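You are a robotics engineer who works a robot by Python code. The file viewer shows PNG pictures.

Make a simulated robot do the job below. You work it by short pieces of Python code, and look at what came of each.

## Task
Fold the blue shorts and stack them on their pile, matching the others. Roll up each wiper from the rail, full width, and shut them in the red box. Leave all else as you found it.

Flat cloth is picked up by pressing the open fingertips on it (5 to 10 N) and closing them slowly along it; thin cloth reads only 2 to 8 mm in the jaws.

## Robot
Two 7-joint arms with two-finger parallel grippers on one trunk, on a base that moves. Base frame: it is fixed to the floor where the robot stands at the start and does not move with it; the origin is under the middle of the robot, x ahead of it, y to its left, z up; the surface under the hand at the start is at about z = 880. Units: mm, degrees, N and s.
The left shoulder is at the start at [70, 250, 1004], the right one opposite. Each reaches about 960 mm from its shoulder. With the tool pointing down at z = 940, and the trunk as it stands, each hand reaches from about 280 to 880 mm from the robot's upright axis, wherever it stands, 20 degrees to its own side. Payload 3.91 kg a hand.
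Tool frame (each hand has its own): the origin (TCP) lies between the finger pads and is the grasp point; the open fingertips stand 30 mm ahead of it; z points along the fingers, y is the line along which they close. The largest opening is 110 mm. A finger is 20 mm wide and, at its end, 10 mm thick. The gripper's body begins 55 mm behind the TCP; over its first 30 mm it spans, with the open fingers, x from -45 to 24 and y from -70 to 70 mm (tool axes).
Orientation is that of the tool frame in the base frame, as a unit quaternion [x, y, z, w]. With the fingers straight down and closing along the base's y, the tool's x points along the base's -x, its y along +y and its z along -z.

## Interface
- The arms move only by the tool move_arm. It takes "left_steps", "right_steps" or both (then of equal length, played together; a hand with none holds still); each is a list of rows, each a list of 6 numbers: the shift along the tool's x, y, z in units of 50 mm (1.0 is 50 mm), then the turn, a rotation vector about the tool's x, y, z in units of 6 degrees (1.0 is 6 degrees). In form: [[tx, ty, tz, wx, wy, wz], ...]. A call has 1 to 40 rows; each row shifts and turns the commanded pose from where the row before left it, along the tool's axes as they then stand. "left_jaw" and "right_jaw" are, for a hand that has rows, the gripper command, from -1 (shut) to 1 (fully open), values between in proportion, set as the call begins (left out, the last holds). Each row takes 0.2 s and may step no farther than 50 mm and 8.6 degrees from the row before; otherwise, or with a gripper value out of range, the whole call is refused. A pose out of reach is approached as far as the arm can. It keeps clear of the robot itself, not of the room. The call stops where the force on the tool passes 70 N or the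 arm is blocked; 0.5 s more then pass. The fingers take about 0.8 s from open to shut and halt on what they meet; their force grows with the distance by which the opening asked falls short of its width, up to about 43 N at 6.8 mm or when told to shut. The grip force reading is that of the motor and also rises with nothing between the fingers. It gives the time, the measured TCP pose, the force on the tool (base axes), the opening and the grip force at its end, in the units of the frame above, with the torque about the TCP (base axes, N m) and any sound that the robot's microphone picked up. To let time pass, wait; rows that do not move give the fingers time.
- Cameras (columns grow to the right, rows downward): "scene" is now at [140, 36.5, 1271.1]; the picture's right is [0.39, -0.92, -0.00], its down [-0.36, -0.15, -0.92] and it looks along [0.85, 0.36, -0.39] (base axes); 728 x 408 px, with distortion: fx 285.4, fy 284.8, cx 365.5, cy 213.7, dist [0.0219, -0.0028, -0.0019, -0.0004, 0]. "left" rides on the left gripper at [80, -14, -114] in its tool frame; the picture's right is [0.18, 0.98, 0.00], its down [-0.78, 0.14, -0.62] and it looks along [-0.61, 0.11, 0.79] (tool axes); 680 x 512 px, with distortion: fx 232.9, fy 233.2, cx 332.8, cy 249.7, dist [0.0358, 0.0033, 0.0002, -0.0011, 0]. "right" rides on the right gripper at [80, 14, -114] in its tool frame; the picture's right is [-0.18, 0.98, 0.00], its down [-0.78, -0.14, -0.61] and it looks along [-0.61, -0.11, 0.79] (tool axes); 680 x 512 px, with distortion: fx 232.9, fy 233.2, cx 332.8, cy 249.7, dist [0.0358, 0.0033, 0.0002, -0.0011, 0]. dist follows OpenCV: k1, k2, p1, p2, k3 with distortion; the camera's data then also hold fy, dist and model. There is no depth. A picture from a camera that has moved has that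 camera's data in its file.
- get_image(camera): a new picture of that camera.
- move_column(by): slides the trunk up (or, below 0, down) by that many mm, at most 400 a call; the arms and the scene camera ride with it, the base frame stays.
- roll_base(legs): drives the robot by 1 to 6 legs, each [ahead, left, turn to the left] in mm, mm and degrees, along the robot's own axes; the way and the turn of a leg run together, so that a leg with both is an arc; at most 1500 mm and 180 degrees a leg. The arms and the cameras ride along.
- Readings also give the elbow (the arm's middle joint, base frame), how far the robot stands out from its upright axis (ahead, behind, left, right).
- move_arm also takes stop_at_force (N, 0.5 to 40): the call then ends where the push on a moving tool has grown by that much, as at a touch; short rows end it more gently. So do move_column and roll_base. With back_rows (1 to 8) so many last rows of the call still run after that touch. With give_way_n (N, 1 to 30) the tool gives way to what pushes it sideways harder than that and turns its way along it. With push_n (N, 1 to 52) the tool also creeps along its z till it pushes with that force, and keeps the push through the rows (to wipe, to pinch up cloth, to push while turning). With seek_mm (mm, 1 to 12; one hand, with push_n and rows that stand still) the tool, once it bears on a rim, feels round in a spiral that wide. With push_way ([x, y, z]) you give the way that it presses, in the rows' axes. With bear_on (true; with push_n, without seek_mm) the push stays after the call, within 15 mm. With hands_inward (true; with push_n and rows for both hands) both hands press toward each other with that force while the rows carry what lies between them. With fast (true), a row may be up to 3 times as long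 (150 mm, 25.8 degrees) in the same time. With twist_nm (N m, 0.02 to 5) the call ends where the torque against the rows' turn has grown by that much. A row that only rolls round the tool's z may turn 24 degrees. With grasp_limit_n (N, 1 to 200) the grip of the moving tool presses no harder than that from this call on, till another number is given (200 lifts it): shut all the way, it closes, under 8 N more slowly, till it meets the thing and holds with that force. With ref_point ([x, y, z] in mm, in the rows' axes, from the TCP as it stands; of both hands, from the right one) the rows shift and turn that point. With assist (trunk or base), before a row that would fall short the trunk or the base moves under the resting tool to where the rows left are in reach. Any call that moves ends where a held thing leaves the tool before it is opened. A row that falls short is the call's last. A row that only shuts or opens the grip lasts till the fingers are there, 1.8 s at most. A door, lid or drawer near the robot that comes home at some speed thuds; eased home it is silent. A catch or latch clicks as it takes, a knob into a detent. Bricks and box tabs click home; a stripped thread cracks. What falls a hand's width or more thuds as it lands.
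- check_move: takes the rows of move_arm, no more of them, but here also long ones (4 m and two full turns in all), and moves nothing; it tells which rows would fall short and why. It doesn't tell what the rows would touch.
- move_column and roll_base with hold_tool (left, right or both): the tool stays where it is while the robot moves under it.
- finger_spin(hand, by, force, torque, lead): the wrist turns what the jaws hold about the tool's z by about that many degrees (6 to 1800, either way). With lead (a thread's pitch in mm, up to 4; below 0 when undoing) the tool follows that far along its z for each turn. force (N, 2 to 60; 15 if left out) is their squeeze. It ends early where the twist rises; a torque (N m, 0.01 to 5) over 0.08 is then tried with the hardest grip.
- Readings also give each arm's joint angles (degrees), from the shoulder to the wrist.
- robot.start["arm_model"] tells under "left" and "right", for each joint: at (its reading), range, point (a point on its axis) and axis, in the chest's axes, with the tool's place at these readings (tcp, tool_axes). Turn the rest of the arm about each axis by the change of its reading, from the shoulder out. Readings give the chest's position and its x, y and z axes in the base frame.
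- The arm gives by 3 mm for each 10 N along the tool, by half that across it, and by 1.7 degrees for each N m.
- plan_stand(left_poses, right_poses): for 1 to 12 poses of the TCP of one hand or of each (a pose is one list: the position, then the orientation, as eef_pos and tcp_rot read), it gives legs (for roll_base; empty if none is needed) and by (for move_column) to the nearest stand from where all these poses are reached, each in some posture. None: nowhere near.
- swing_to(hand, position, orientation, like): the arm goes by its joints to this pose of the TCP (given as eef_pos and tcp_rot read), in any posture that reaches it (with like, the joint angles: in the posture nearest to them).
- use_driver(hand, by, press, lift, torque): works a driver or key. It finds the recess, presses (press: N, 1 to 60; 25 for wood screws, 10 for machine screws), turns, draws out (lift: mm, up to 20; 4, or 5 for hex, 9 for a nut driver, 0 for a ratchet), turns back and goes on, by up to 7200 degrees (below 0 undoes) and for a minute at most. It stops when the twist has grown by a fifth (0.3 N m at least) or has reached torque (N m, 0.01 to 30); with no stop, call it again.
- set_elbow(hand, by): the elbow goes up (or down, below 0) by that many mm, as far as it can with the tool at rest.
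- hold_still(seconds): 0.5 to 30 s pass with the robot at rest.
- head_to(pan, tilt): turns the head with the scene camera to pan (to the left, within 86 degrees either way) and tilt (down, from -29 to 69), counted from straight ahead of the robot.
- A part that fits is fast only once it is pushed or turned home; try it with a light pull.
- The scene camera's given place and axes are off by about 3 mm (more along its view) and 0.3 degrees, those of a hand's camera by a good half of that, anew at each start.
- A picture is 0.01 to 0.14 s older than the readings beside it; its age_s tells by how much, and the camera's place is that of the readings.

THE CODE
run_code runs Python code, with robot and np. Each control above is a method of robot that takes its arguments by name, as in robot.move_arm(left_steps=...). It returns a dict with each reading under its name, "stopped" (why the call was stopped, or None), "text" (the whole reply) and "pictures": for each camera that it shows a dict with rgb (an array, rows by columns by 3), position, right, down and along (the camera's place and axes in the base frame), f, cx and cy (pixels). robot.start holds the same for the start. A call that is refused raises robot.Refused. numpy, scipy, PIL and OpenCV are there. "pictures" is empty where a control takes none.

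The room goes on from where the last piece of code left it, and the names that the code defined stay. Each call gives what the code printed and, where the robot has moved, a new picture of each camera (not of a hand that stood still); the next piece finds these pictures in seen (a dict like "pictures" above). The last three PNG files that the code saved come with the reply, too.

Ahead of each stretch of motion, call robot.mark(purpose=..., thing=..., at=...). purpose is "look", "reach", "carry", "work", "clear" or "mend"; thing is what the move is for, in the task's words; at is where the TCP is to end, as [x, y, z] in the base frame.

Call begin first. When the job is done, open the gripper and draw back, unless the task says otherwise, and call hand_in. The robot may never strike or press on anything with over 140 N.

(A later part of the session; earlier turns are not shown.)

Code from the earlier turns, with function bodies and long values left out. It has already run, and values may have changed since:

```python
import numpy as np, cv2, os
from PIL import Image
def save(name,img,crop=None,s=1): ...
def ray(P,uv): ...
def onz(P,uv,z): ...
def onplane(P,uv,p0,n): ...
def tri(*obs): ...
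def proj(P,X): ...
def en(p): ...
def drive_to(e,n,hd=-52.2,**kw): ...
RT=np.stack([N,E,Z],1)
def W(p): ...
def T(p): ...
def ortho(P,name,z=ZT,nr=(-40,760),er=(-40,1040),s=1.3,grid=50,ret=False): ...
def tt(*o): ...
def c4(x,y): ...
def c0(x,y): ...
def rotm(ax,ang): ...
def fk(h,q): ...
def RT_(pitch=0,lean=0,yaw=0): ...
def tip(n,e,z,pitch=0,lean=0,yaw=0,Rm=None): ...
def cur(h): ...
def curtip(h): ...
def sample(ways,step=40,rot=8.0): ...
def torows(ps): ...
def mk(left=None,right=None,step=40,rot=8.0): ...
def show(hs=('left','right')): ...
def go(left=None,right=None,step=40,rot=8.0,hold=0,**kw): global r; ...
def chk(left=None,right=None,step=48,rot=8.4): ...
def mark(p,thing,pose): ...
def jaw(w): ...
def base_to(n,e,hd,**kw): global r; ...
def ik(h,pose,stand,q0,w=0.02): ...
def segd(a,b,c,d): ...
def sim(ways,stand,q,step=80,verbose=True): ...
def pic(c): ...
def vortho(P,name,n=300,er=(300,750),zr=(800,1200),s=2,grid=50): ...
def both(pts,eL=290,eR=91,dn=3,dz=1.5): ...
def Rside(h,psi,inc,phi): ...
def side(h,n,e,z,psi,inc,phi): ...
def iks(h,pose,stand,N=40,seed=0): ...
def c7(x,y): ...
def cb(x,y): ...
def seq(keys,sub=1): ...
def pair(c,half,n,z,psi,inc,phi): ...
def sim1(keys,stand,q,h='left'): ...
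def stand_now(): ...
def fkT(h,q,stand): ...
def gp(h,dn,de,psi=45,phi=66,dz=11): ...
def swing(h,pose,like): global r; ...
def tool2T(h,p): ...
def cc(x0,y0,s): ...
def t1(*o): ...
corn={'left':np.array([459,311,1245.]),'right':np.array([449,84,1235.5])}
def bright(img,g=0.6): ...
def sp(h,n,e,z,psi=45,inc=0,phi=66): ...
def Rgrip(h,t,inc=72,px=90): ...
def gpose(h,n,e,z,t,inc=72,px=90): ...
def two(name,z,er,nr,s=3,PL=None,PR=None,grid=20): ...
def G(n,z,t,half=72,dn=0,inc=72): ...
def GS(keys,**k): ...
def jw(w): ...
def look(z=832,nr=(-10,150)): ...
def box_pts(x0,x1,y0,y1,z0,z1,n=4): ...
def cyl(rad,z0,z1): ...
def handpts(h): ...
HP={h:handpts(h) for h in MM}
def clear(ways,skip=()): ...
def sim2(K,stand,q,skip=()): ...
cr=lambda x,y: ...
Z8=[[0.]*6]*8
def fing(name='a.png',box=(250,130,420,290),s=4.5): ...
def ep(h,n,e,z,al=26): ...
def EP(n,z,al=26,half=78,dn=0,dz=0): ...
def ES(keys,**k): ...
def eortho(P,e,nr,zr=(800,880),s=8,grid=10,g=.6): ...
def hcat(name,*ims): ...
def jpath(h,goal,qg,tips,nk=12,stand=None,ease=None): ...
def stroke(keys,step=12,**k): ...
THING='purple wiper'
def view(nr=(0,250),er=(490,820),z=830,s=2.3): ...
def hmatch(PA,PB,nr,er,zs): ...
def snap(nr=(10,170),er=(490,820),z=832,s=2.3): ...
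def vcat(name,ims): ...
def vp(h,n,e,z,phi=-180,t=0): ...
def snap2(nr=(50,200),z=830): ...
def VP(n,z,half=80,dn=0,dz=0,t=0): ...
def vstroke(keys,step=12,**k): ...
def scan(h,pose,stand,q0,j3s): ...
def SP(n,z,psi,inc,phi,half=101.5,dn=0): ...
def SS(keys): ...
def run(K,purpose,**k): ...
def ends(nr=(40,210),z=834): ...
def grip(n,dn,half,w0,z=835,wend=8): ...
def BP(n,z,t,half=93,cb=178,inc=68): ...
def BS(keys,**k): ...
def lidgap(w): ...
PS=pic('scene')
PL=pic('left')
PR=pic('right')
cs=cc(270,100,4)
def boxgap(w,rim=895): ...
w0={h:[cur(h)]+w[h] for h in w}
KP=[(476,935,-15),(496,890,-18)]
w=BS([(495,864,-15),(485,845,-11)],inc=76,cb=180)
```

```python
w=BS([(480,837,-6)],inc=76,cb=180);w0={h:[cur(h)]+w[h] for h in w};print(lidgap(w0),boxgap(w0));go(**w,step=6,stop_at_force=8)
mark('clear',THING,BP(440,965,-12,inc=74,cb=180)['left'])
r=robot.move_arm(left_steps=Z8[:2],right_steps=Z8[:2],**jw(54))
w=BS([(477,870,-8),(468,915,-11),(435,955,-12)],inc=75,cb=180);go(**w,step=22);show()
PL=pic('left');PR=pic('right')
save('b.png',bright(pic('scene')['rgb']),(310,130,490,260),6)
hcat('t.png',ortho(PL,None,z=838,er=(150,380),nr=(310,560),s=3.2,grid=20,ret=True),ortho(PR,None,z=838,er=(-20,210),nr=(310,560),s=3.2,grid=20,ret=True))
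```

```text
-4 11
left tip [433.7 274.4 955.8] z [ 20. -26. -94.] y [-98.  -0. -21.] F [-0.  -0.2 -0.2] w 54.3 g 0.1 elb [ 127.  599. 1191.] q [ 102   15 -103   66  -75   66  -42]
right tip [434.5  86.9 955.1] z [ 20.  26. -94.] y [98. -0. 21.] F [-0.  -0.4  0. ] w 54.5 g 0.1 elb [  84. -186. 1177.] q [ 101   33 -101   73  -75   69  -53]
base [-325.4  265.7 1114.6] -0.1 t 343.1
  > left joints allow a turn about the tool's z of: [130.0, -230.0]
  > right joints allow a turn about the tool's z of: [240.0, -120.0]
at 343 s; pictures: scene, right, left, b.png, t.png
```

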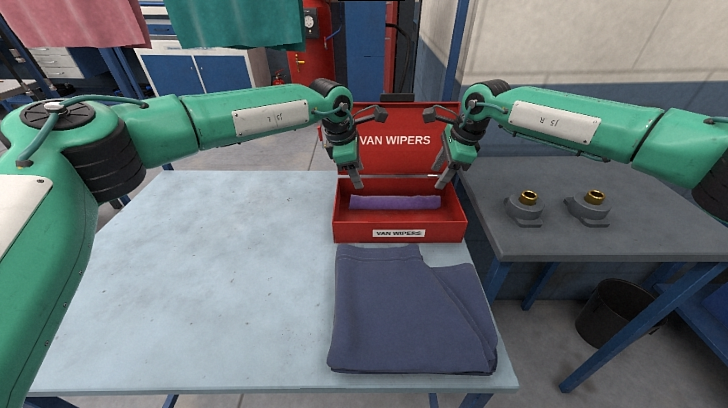

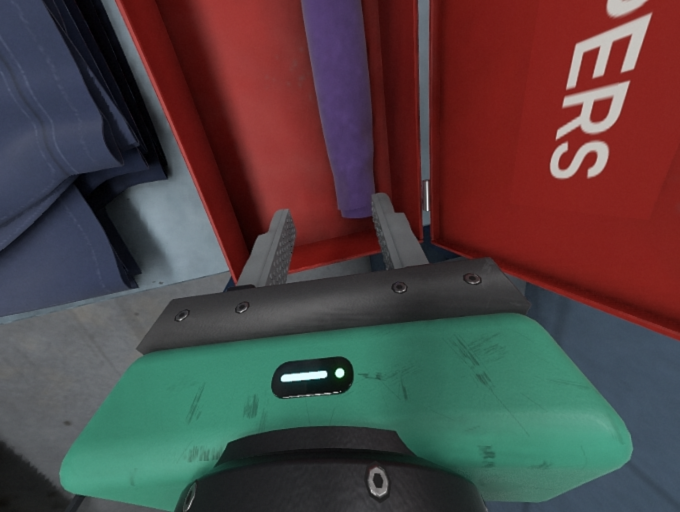

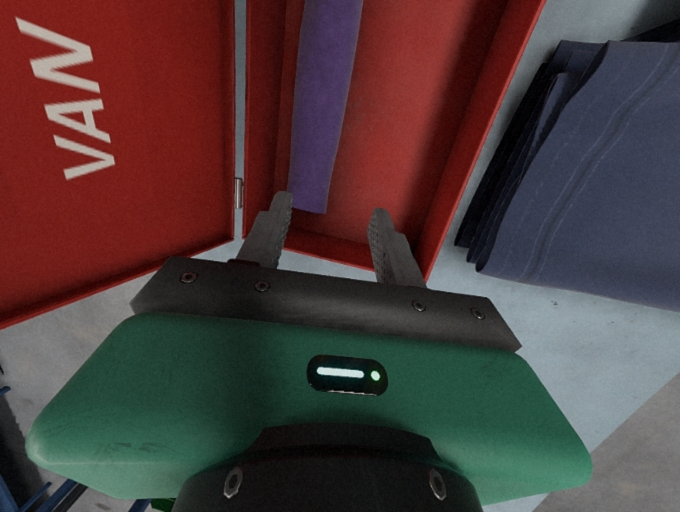

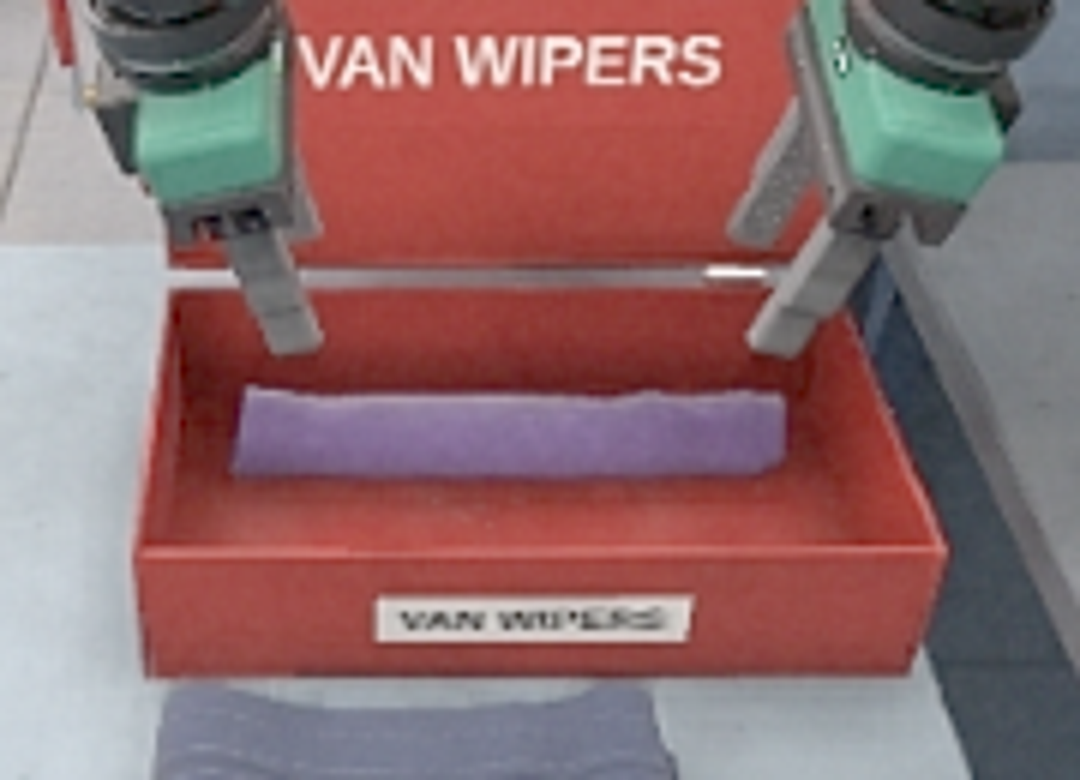

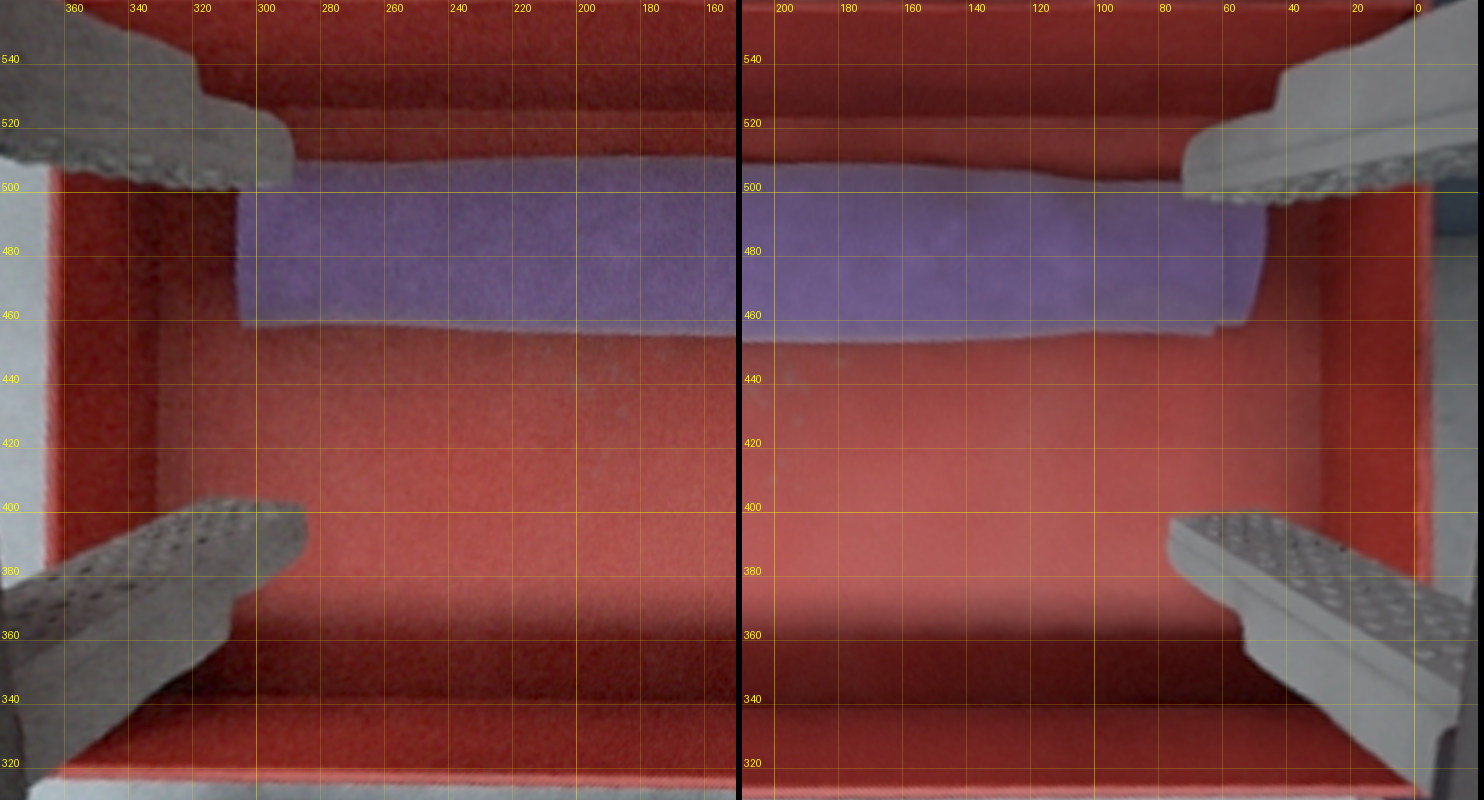

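```python
THING='green wiper'
S=stand_now();q0={h:np.array(r[h+'_joint angles']) for h in('left','right')}
gL=sp('left',S[0]+700,S[1]+128,1245,45,0,66);gR=sp('right',S[0]+700,S[1]-128,1245,45,0,66)
for h,g in(('left',gL),('right',gR)):
    for o in scan(h,g,S,[80,35,-52,95,-95,30,-162],(-40,-52,-65,-80)): print(h,o)
Sg=(-380,502,0,1114.)
for o in scan('left',sp('left',455,600,1250,45,0,66),Sg,[80,35,-52,85,-95,30,-162],(-40,-52,-65,-80)): print(o)
```

```text
left (-40, 0, [69, 43, -40, 106, -112, 38, -144], [34, 774, 1021])
left (-52, 0, [77, 48, -52, 106, -111, 31, -139], [21, 799, 1064])
left (-65, 0, [86, 52, -65, 106, -111, 24, -133], [8, 815, 1106])
left (-80, 0, [97, 54, -80, 106, -113, 17, -125], [-5, 824, 1152])
right (-40, 0, [69, 42, -40, 106, -112, 39, -144], [35, -247, 1020])
right (-52, 0, [77, 48, -52, 106, -111, 31, -139], [21, -272, 1063])
right (-65, 0, [86, 51, -65, 106, -111, 24, -133], [9, -288, 1106])
right (-80, 0, [97, 53, -80, 106, -113, 17, -125], [-4, -297, 1152])
(-40, 0, [75, 26, -40, 77, -102, 38, -169], [43, 916, 1036])
(-52, 0, [81, 31, -52, 77, -95, 30, -167], [35, 943, 1071])
(-65, 0, [88, 34, -65, 77, -86, 23, -166], [26, 963, 1110])
(-80, 0, [96, 37, -80, 77, -72, 15, -171], [16, 975, 1156])
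at 343 s; pictures: none, as the robot has not moved
```

```python
qg=[77,48,-52,106,-111,31,-139]
wl,QL=jpath('left',gL,qg,[(345,330,1040),(335,380,1160)])
wr,QR=jpath('right',gR,qg,[(345,110,1040),(335,130,1160)])
for a,b in zip(QL,QR): print(a,b)
w=dict(left=[cur('left')]+wl,right=[cur('right')]+wr);clear(w);print(lidgap(w));sim(w,S,q0,step=40);chk(left=wl,right=wr)
```

```text
[ 101   23 -100   77  -78   63  -50] [100  38 -98  83 -78  66 -61]
[100  30 -96  87 -81  60 -58] [ 99  43 -93  92 -81  63 -68]
[ 99  36 -91  95 -84  57 -66] [ 97  48 -89  98 -84  60 -75]
[ 96  41 -86 100 -87  54 -75] [ 95  50 -84 103 -87  56 -82]
[ 94  45 -81 104 -90  51 -83] [ 93  52 -80 106 -90  53 -89]
[ 92  49 -76 107 -93  48 -91] [ 91  53 -75 108 -93  50 -96]
[ 89  51 -71 109 -96  45 -99] [  89   54  -70  110  -96   47 -103]
[  87   53  -66  111  -99   43 -107] [  87   54  -66  111  -99   44 -111]
[  84   53  -62  111 -102   40 -115] [  84   54  -62  111 -102   40 -118]
[  81   52  -58  110 -105   37 -123] [  81   52  -58  110 -105   37 -125]
[  79   50  -55  108 -108   34 -131] [  79   50  -55  108 -108   34 -132]
[  77   48  -52  106 -111   31 -139] [  77   48  -52  106 -111   31 -139]
{'green': (26, 'left', 0, 27), 'lid': (48, 'right', 0, 27), 'hands': 49}
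75
err 0.0 clear 89 ('left', array([ 101,   54,  -84,  106, -115,   15, -122]), array([  -8.,  825., 1165.])) ('right', array([  99,   54,  -83,  106, -114,   15, -123]), array([  -7., -298., 1160.]))
every row is in reach
at 343 s; pictures: scene
```

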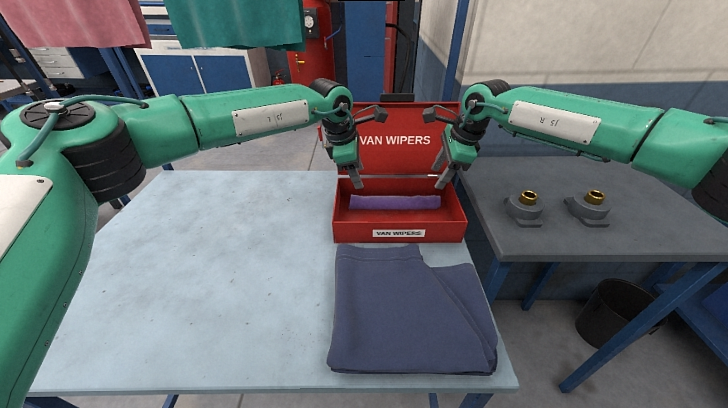

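```python
mark('reach',THING,sp('left',320,630,1245,45,0,66))
go(left=wl,right=wr,step=45,rot=8.4,**jw(44));show()
base_to(-385,502,0);show()
PS=pic('scene');PL=pic('left');PR=pic('right')
save('b.png',bright(PS['rgb']),(250,0,480,110),6)
hcat('a.png',Image.fromarray(bright(PL['rgb'],.65)),Image.fromarray(bright(PR['rgb'],.7)))
```

```text
left tip [ 380.   391.1 1244.2] z [ 70. -71.  -0.] y [ 65.  64. -41.] F [-0.1  1.3  0.1] w 44.3 g 0.0 elb [ -11.  826. 1169.] q [ 102   54  -86  106 -114   14 -123]
right tip [ 378.9  136.1 1244.3] z [70. 71. -0.] y [-65.  64.  41.] F [-0.4  0.2 -0.3] w 44.6 g 0.0 elb [ -11. -299. 1163.] q [ 101   54  -84  106 -113   15 -123]
base [-325.4  265.7 1114.4] -0.1 t 347.5
  > left joints allow a turn about the tool's z of: [110.0, -360.0]
  > right joints allow a turn about the tool's z of: [360.0, -110.0]
leg [-59.8 236.2   0.1]
left tip [ 319.8  630.4 1244. ] z [ 70. -71.  -0.] y [ 65.  64. -41.] F [-0.4  1.3  0.2] w 44.3 g 0.1 elb [ -71. 1065. 1168.] q [ 102   54  -85  106 -114   14 -122]
right tip [ 318.4  375.2 1244.9] z [70. 71. -0.] y [-65.  64.  41.] F [-0.5  0.2 -0.2] w 44.6 g 0.1 elb [ -71.  -60. 1163.] q [ 101   54  -84  106 -114   15 -123]
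base [-386.5  505.6 1114.5] 0.0 t 349.7
at 350 s; pictures: scene, right, left, b.png, a.png
```

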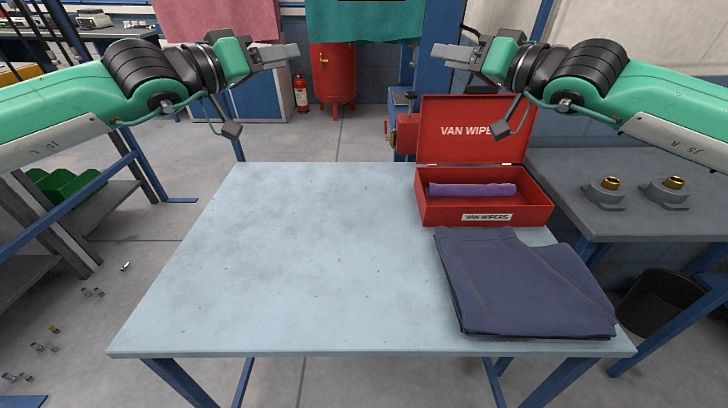

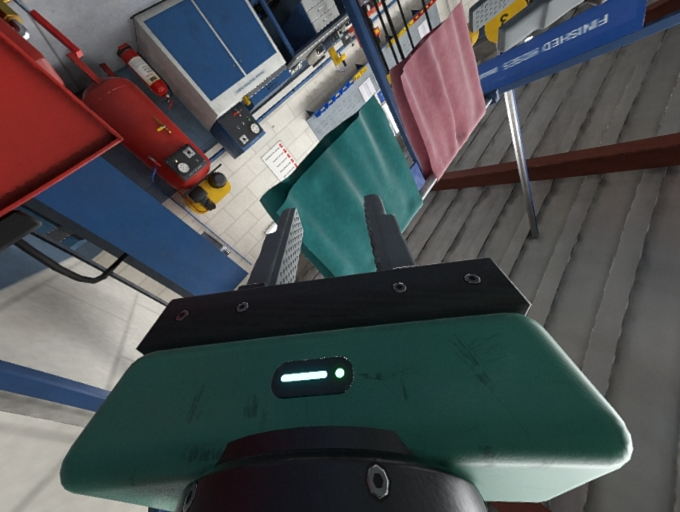

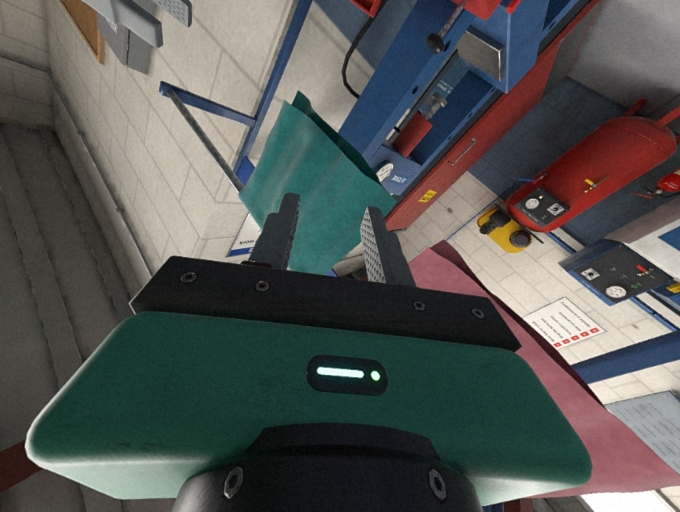

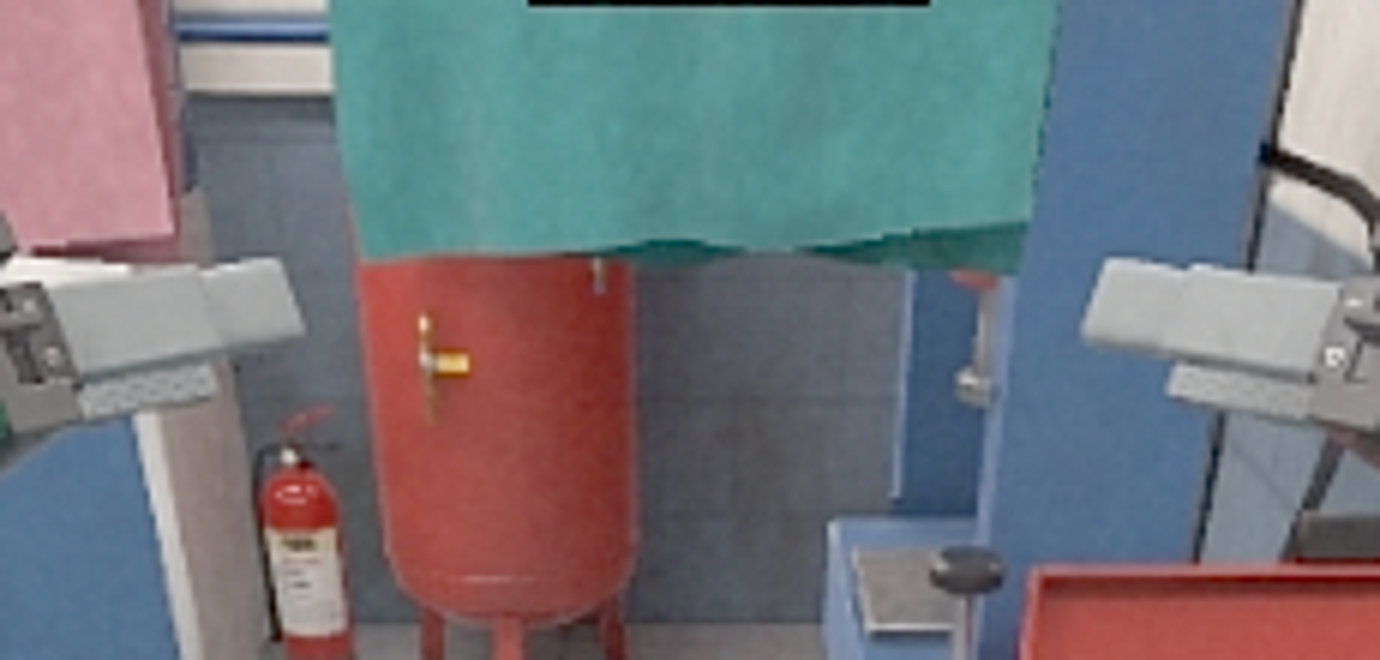

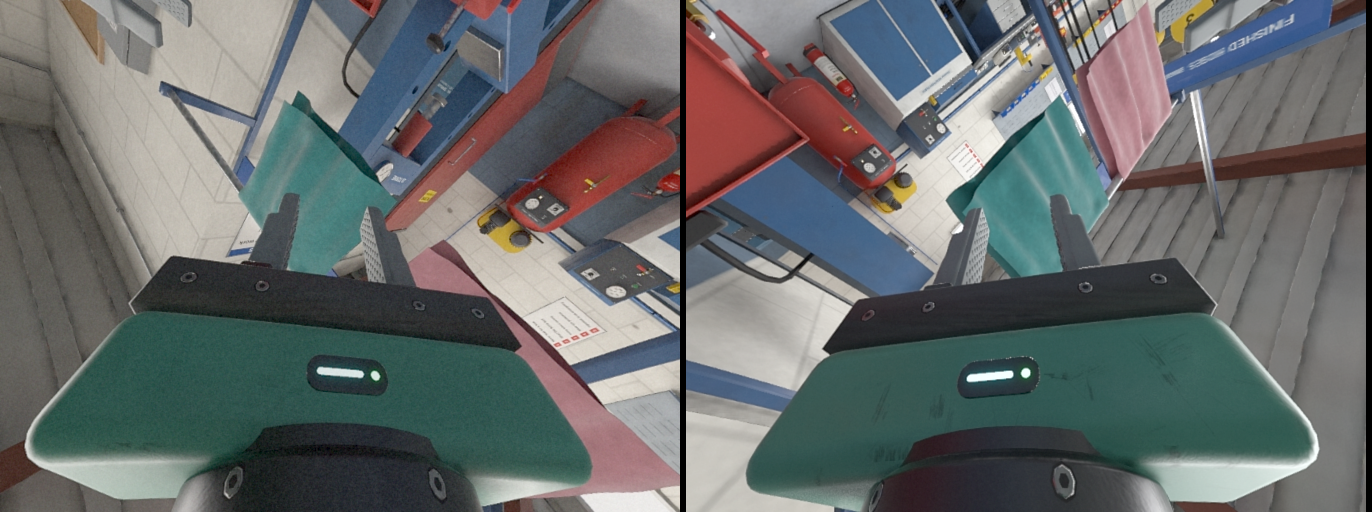

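```python
PL1,PR1,PS1=PL,PR,PS
hcat('a.png',Image.fromarray(bright(PL['rgb'],.55)).crop((265,80,415,260)).resize((750,900),Image.BICUBIC),Image.fromarray(bright(PR['rgb'],.6)).crop((245,80,395,260)).resize((750,900),Image.BICUBIC))
```

```text
at 350 s; pictures: a.png
```

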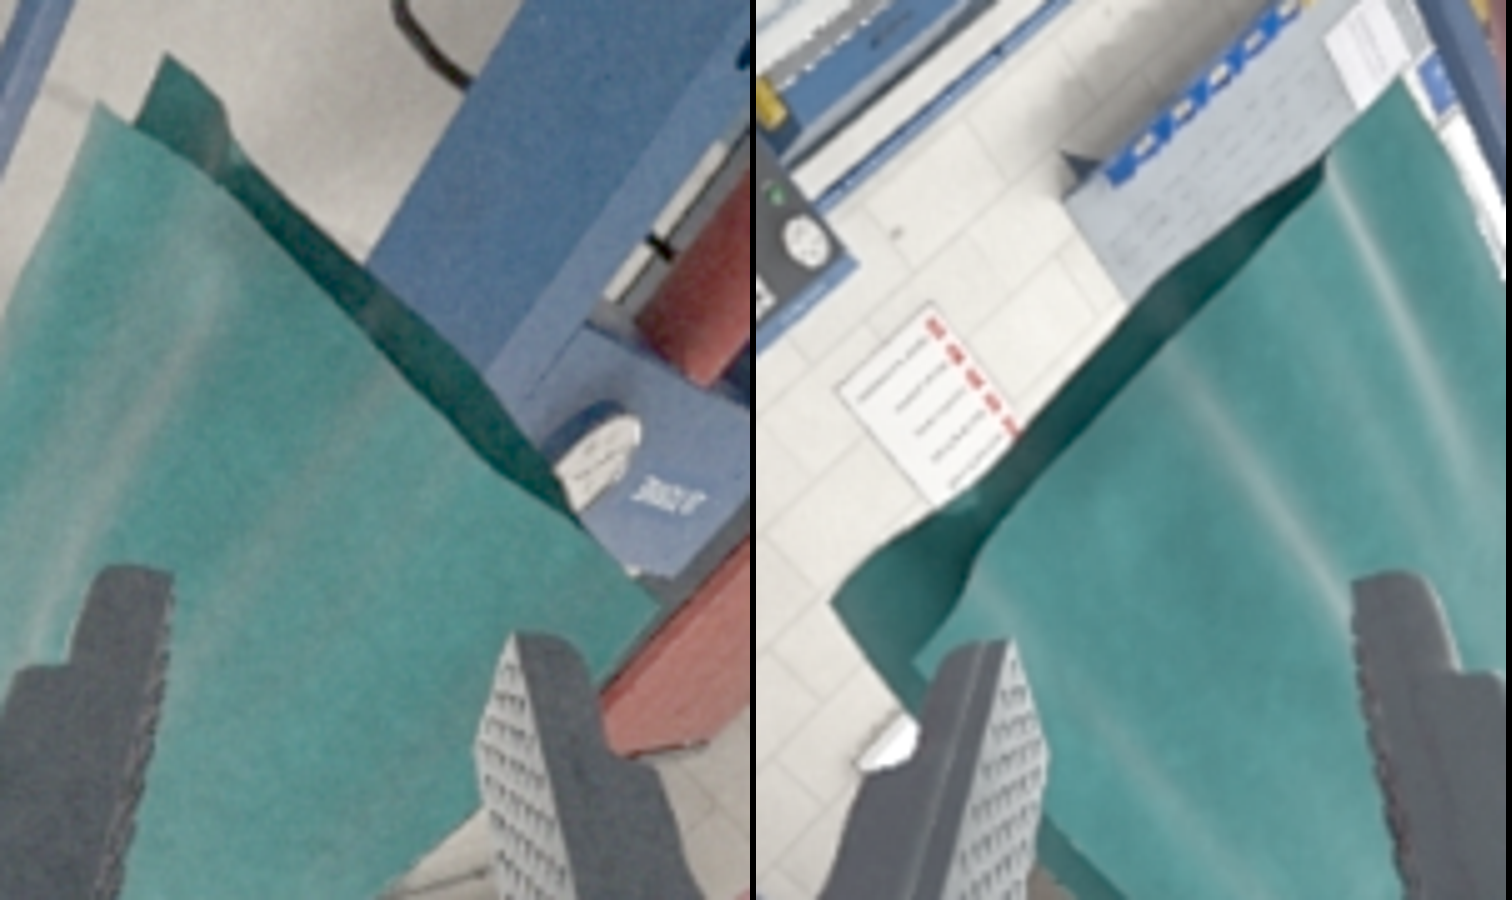

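```python
cl=cc(265,80,5);cr=lambda x,y:cc(245,80,5)(x-756,y);cs=cc(250,0,6)
oL=[(PL,cl(662,603)),(PR,cr(1402,76))];oR=[(PL,cl(97,100)),(PR,cr(914,660))];oRr=[(PL,cl(166,53)),(PR,cr(831,602))]
print('L',t1(*oL),t1(*oL,(PS,cs(362,262))));print('R',t1(*oR),t1(*oR,(PS,cs(1027,224))));print('R rear',t1(*oRr),t1(*oRr,(PS,cs(1018,272))))
print(corn)
```

```text
L (array([ 450.3,  615.2, 1236.4]), [1.9, 1.9]) (array([ 450.8,  617.1, 1237.1]), [3.1, 1.6, 2.6])
R (array([ 445.8,  386. , 1249.4]), [0.1, 0.1]) (array([ 446.1,  386.7, 1249.8]), [0.8, 0.6, 1.2])
R rear (array([ 461. ,  385.4, 1230.1]), [0.3, 0.3]) (array([ 461.9,  385.7, 1231.2]), [1.7, 0.7, 2.2])
{'left': array([ 459.,  311., 1245.]), 'right': array([ 449. ,   84. , 1235.5])}
at 350 s; pictures: none, as the robot has not moved
```

```python
corn={'left':np.array([450.5,616,1236.5]),'right':np.array([446,386,1249.5])}
S=stand_now();q0={h:np.array(r[h+'_joint angles']) for h in('left','right')}
w={h:[cur(h),gp(h,-34,9,dz=12),gp(h,-10,-5,dz=12),gp(h,-9,-24,dz=12),gp(h,4,-26,dz=12)] for h in corn}
sim(w,S,q0,step=30);clear(w,skip=('green',));chk(**{h:v[1:] for h,v in w.items()})
mark('reach',THING,w['left'][1])
go(left=w['left'][1:2],right=w['right'][1:2],step=35);show()
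PL=pic('left');PR=pic('right')
hcat('a.png',Image.fromarray(bright(PL['rgb'],.55)).crop((250,100,440,300)).resize((760,800),Image.BICUBIC),Image.fromarray(bright(PR['rgb'],.6)).crop((230,100,420,300)).resize((760,800),Image.BICUBIC))
```

```text
err 0.0 clear 170 ('left', array([  95,   35,  -78,   77,  -77,   16, -167]), array([  20.,  968., 1150.])) ('right', array([  96,   36,  -77,   77,  -78,   17, -166]), array([  18.,   35., 1153.]))
{'pink': (0, 'left', 11, 12), 'hands': 227}
every row is in reach
left tip [ 417.2  623.6 1248.4] z [ 71. -71.   0.] y [ 65.  65. -41.] F [-0.3  1.1  0. ] w 44.3 g 0.1 elb [ -19. 1015. 1171.] q [ 100   44  -85   86  -78   12 -161]
right tip [ 413.   377.  1260.5] z [70. 71. -0.] y [-65.  64.  41.] F [-0.3  0.3 -0.4] w 44.6 g 0.0 elb [ -21.  -12. 1171.] q [ 100   44  -83   86  -76   14 -163]
base [-386.4  505.4 1115.6] 0.0 t 351.4
  > left joints allow a turn about the tool's z of: [10.0, -360.0]
  > right joints allow a turn about the tool's z of: [360.0, -10.0]
at 351 s; pictures: scene, right, left, a.png
```

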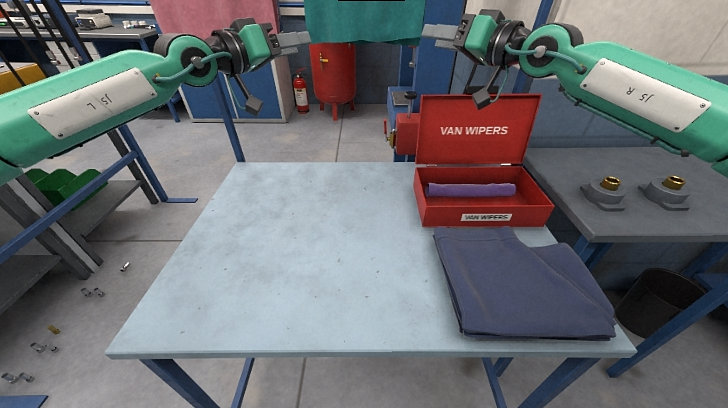

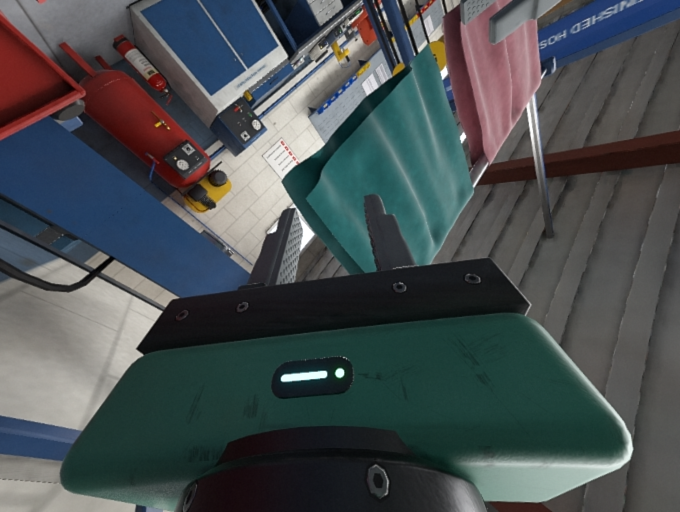

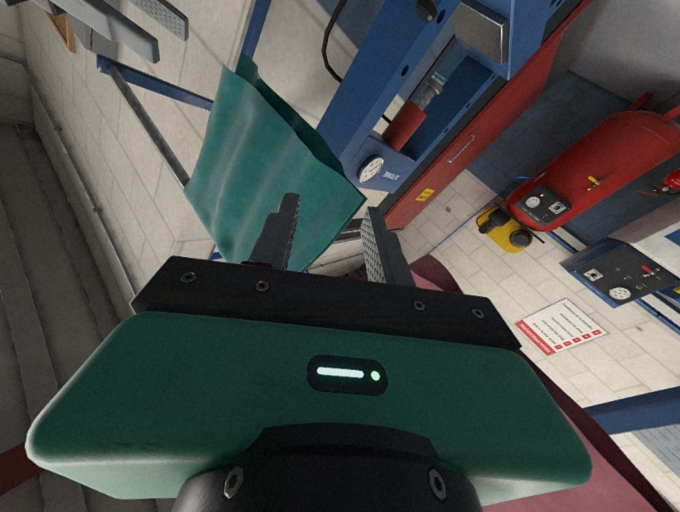

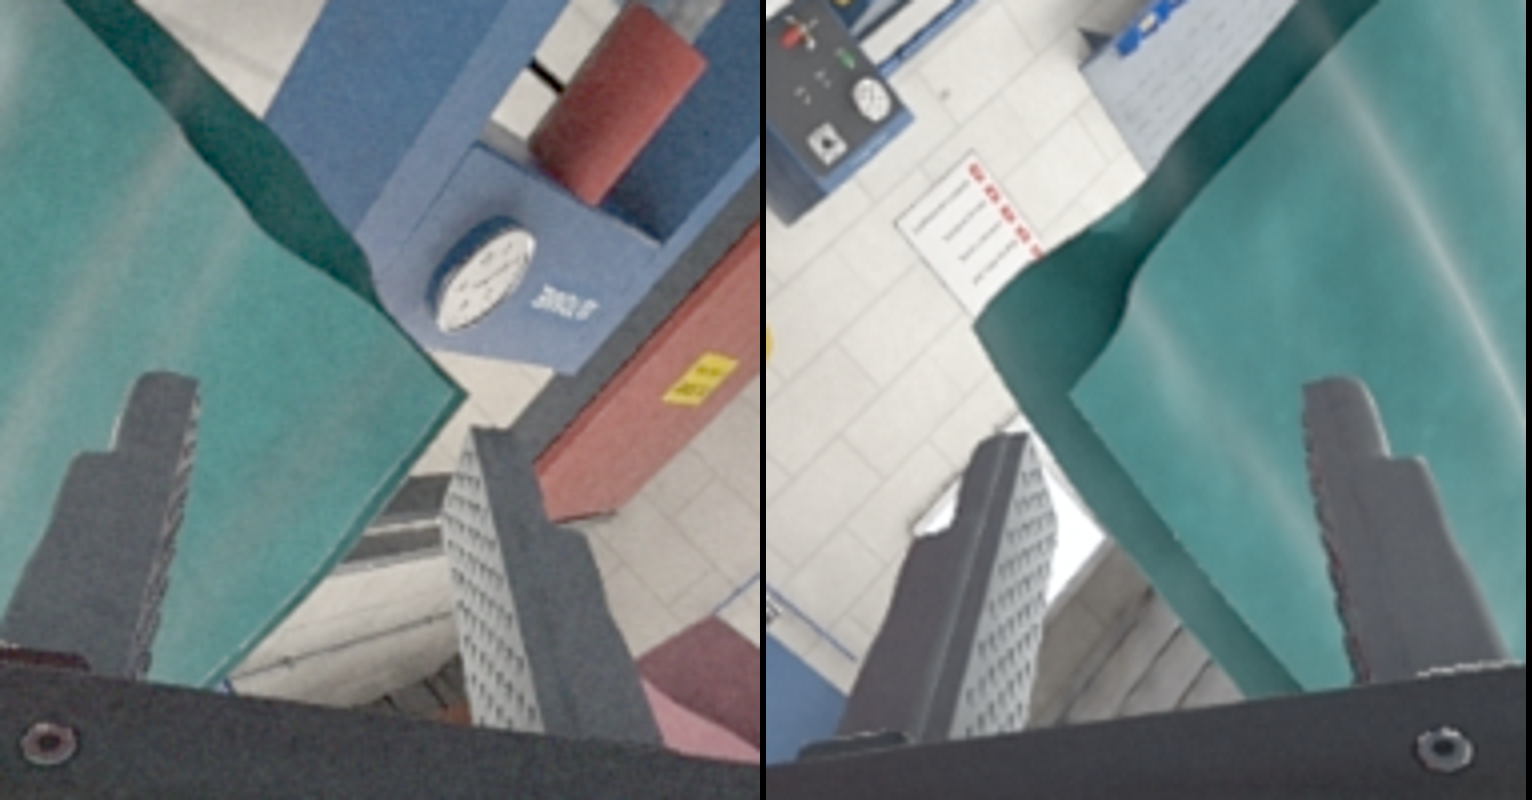

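```python
c2l=cc(250,100,4);c2r=lambda x,y:cc(230,100,4)(x-766,y)
a=t1((PL1,cl(662,603)),(PL,c2l(458,391)));b=t1((PR1,cr(914,660)),(PR,c2r(1070,397)));print(a,b)
print(t1((PR1,cr(831,602)),(PR,c2r(974,324))))
print(t1((PR,(430,46)),(PL,c2l(458,391))),t1((PL,(223,64)),(PR,c2r(1070,397))))
```

```text
(array([ 469.8,  609.7, 1239.4]), [1.0, 1.0]) (array([ 460.8,  390.4, 1253.9]), [0.4, 0.4])
(array([ 471.1,  388.4, 1232. ]), [0.3, 0.3])
(array([ 453.9,  617. , 1238.5]), [3.3, 3.3]) (array([ 450.9,  385.8, 1250.9]), [0.1, 0.1])
at 351 s; pictures: none, as the robot has not moved
```

```python
def onn(P,uv,n):
    o,d=ray(P,uv);o=T(o);d=RT.T@d;return o+d*(n-o[0])/d[0]
corn={'left':onn(PL,c2l(458,391),455),'right':onn(PR,c2r(1070,397),451)};print(corn)
g={h:gp(h,-11,-3,dz=12) for h in corn};mark('reach',THING,g['left'])
go(left=[g['left']],right=[g['right']],step=12);show()
def railview():
    global PL,PR
    PL=pic('left');PR=pic('right')
    A=Image.fromarray(bright(PL['rgb'],.55));B=Image.fromarray(bright(PR['rgb'],.6))
    hcat('a.png',A.crop((250,120,440,300)).resize((760,720),Image.BICUBIC),B.crop((230,120,420,300)).resize((760,720),Image.BICUBIC))
    out=[]
    for P,I,h in((PR,B,'left'),(PL,A,'right')):
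        u=proj(P,np.array([W(curtip(h))]))[0];x,y=int(u[0]),int(max(u[1],45));out.append(I.crop((x-50,y-45,x+50,y+45)).resize((750,675),Image.BICUBIC))
    hcat('b.png',*out)
railview()
```

```text
{'left': array([ 455. ,  616.9, 1235.4]), 'right': array([ 451. ,  385.8, 1251. ])}
left tip [ 443.3  614.7 1247.6] z [ 71. -71.  -0.] y [ 65.  65. -41.] F [-0.2  1.4  0.1] w 44.3 g 0.0 elb [   1.  993. 1156.] q [  97   40  -80   81  -74   15 -169]
right tip [ 438.9  388.4 1263.6] z [71. 70. -0.] y [-64.  65.  41.] F [-0.2  0.2 -0.3] w 44.6 g 0.0 elb [  -2.   11. 1167.] q [  99   40  -81   81  -75   16 -166]
base [-386.5  505.5 1115.6] 0.0 t 353.2
  > left joints allow a turn about the tool's z of: [0.0, -360.0]
  > right joints allow a turn about the tool's z of: [360.0, 0.0]
at 353 s; pictures: scene, right, left, a.png, b.png
```

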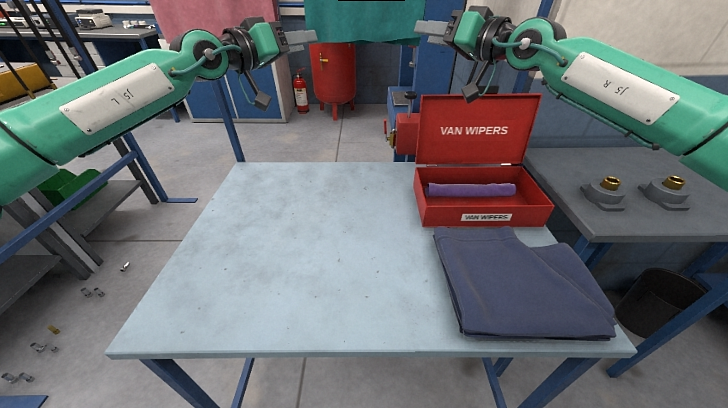

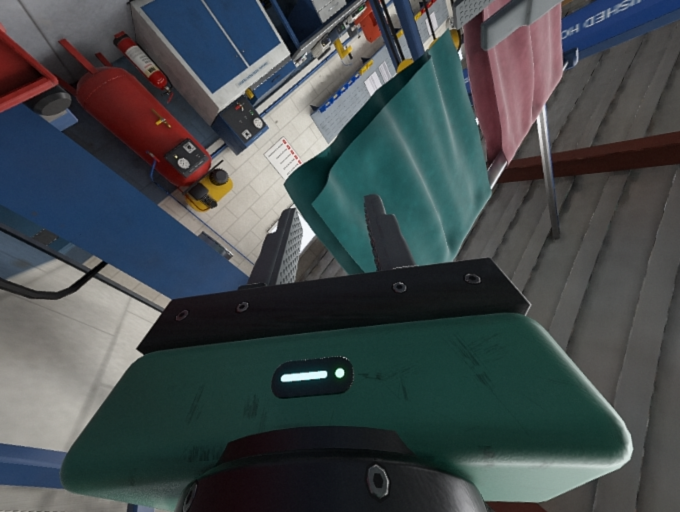

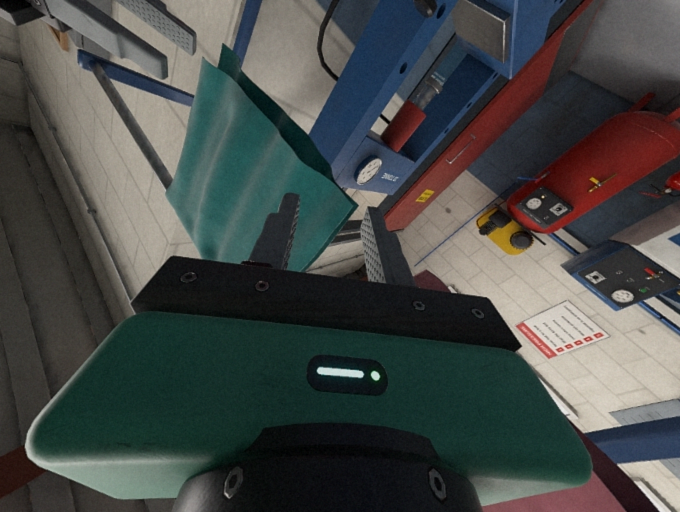

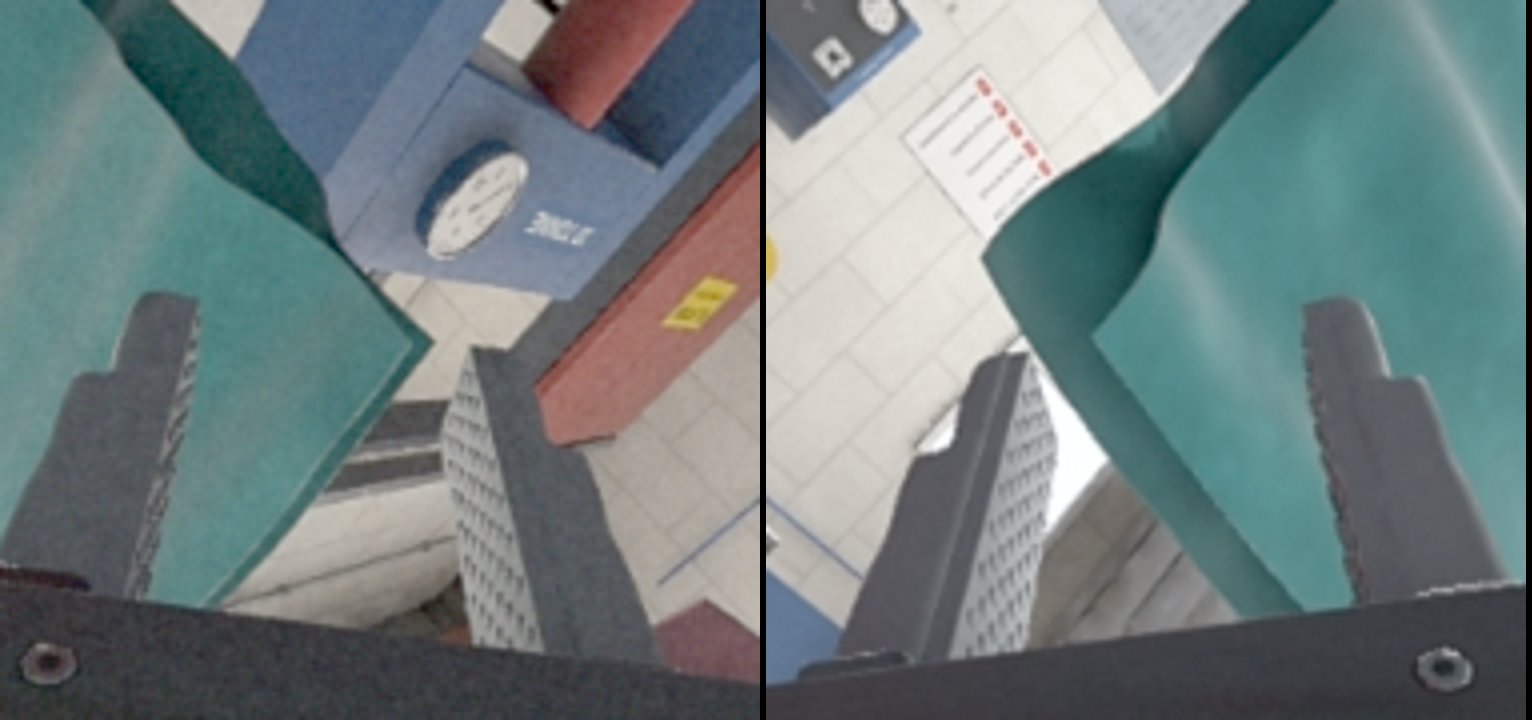

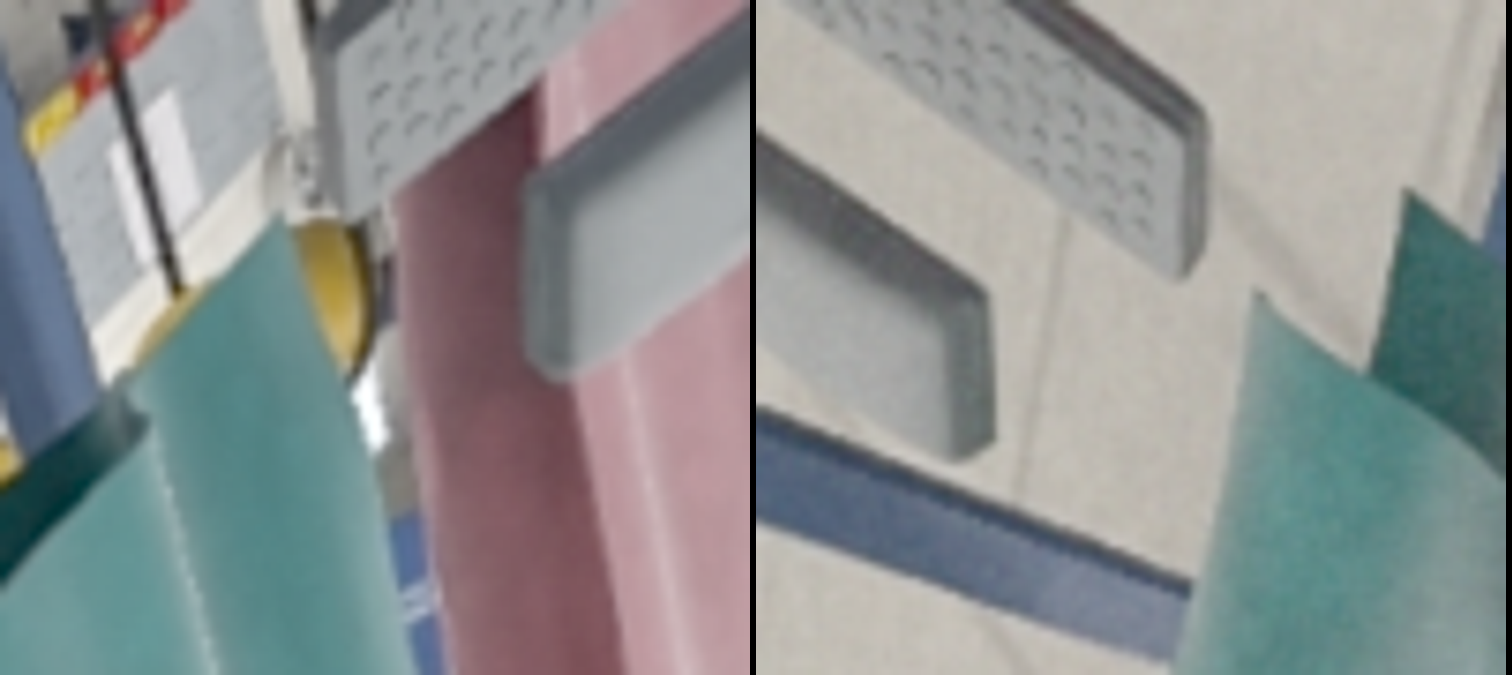

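```python
def relcorner(h,fpix,cpix,own):
    """fpix: the two inner tip corners of the rear finger, cpix: cloth corner(s), both in b.png; own: pixel(s) in the hand's own picture"""
    P,Po=(PR,PL) if h=='left' else (PL,PR)
    u=proj(P,np.array([W(curtip(h))]))[0];x,y=int(u[0]),int(max(u[1],45));f=lambda a:np.array(cc(x-50,y-45,7.5)(a[0]-(756 if h=='right' else 0),a[1]))
    p,Rm=cur(h);sy=np.sign(Rm[0,1]);w=r[h+'_grip_width']/2
    pred=proj(P,np.array([W(p+Rm@[sx*10,sy*w,30]) for sx in(1,-1)]));off=np.mean([f(a) for a in fpix],0)-pred.mean(0);print(h,'offset',off.round(1),'rear fingertip',(p+Rm@[0,sy*(w+5),30]).round(1))
    return [t1((P,f(a)-off),(Po,b)) for a,b in zip(cpix,own)]
c3l=cc(250,120,4);c3r=lambda x,y:cc(230,120,4)(x-766,y)
print(relcorner('left',[(337,57),(345,215)],[(279,216)],[c3l(410,342)]))
print(relcorner('right',[(1183,138),(1181,279)],[(1258,289),(1406,186)],[c3r(1092,337),c3r(982,258)]))
print(t1((PL,c3l(432,342)),(PL1,cl(662,603))))
```

```text
left offset [ 5.4 -6.2] rear fingertip [ 460.8  632.2 1236.6]
[(array([ 459.4,  614. , 1239. ]), [0.8, 0.8])]
right offset [-5.5 -8.9] rear fingertip [ 456.4  370.7 1252.5]
[(array([ 457.2,  389. , 1253.8]), [1.1, 1.1]), (array([ 471.7,  388.4, 1233.4]), [1.3, 1.3])]
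(array([ 480.8,  606.7, 1241.9]), [1.5, 1.5])
at 353 s; pictures: none, as the robot has not moved
```

```python
corn={'left':np.array([459.4,614,1239]),'right':np.array([457.2,389,1253.8])}
w={h:[gp(h,-7.5,-6,dz=13,phi=62),gp(h,-7,-21,dz=13,phi=62),gp(h,2,-27,dz=13,phi=62)] for h in corn};chk(**w,step=10)
mark('reach',THING,w['left'][-1]);go(**w,step=7);show();railview()
```

```text
every row is in reach
left tip [ 460.9  586.4 1252.8] z [ 70. -71.  -0.] y [ 63.  62. -47.] F [0.  1.1 0.2] w 44.3 g 0.0 elb [  21.  965. 1156.] q [  96   35  -78   76  -76   16 -164]
right tip [ 458.9  415.2 1267. ] z [71. 71.  0.] y [-62.  62.  47.] F [-0.4  0.4 -0.4] w 44.6 g 0.1 elb [  17.   38. 1170.] q [  98   35  -81   76  -74   15 -164]
base [-386.4  505.4 1116.8] 0.0 t 355.1
  > left joints allow a turn about the tool's z of: [10.0, -360.0]
  > right joints allow a turn about the tool's z of: [360.0, -10.0]
at 355 s; pictures: scene, right, left, a.png, b.png
```

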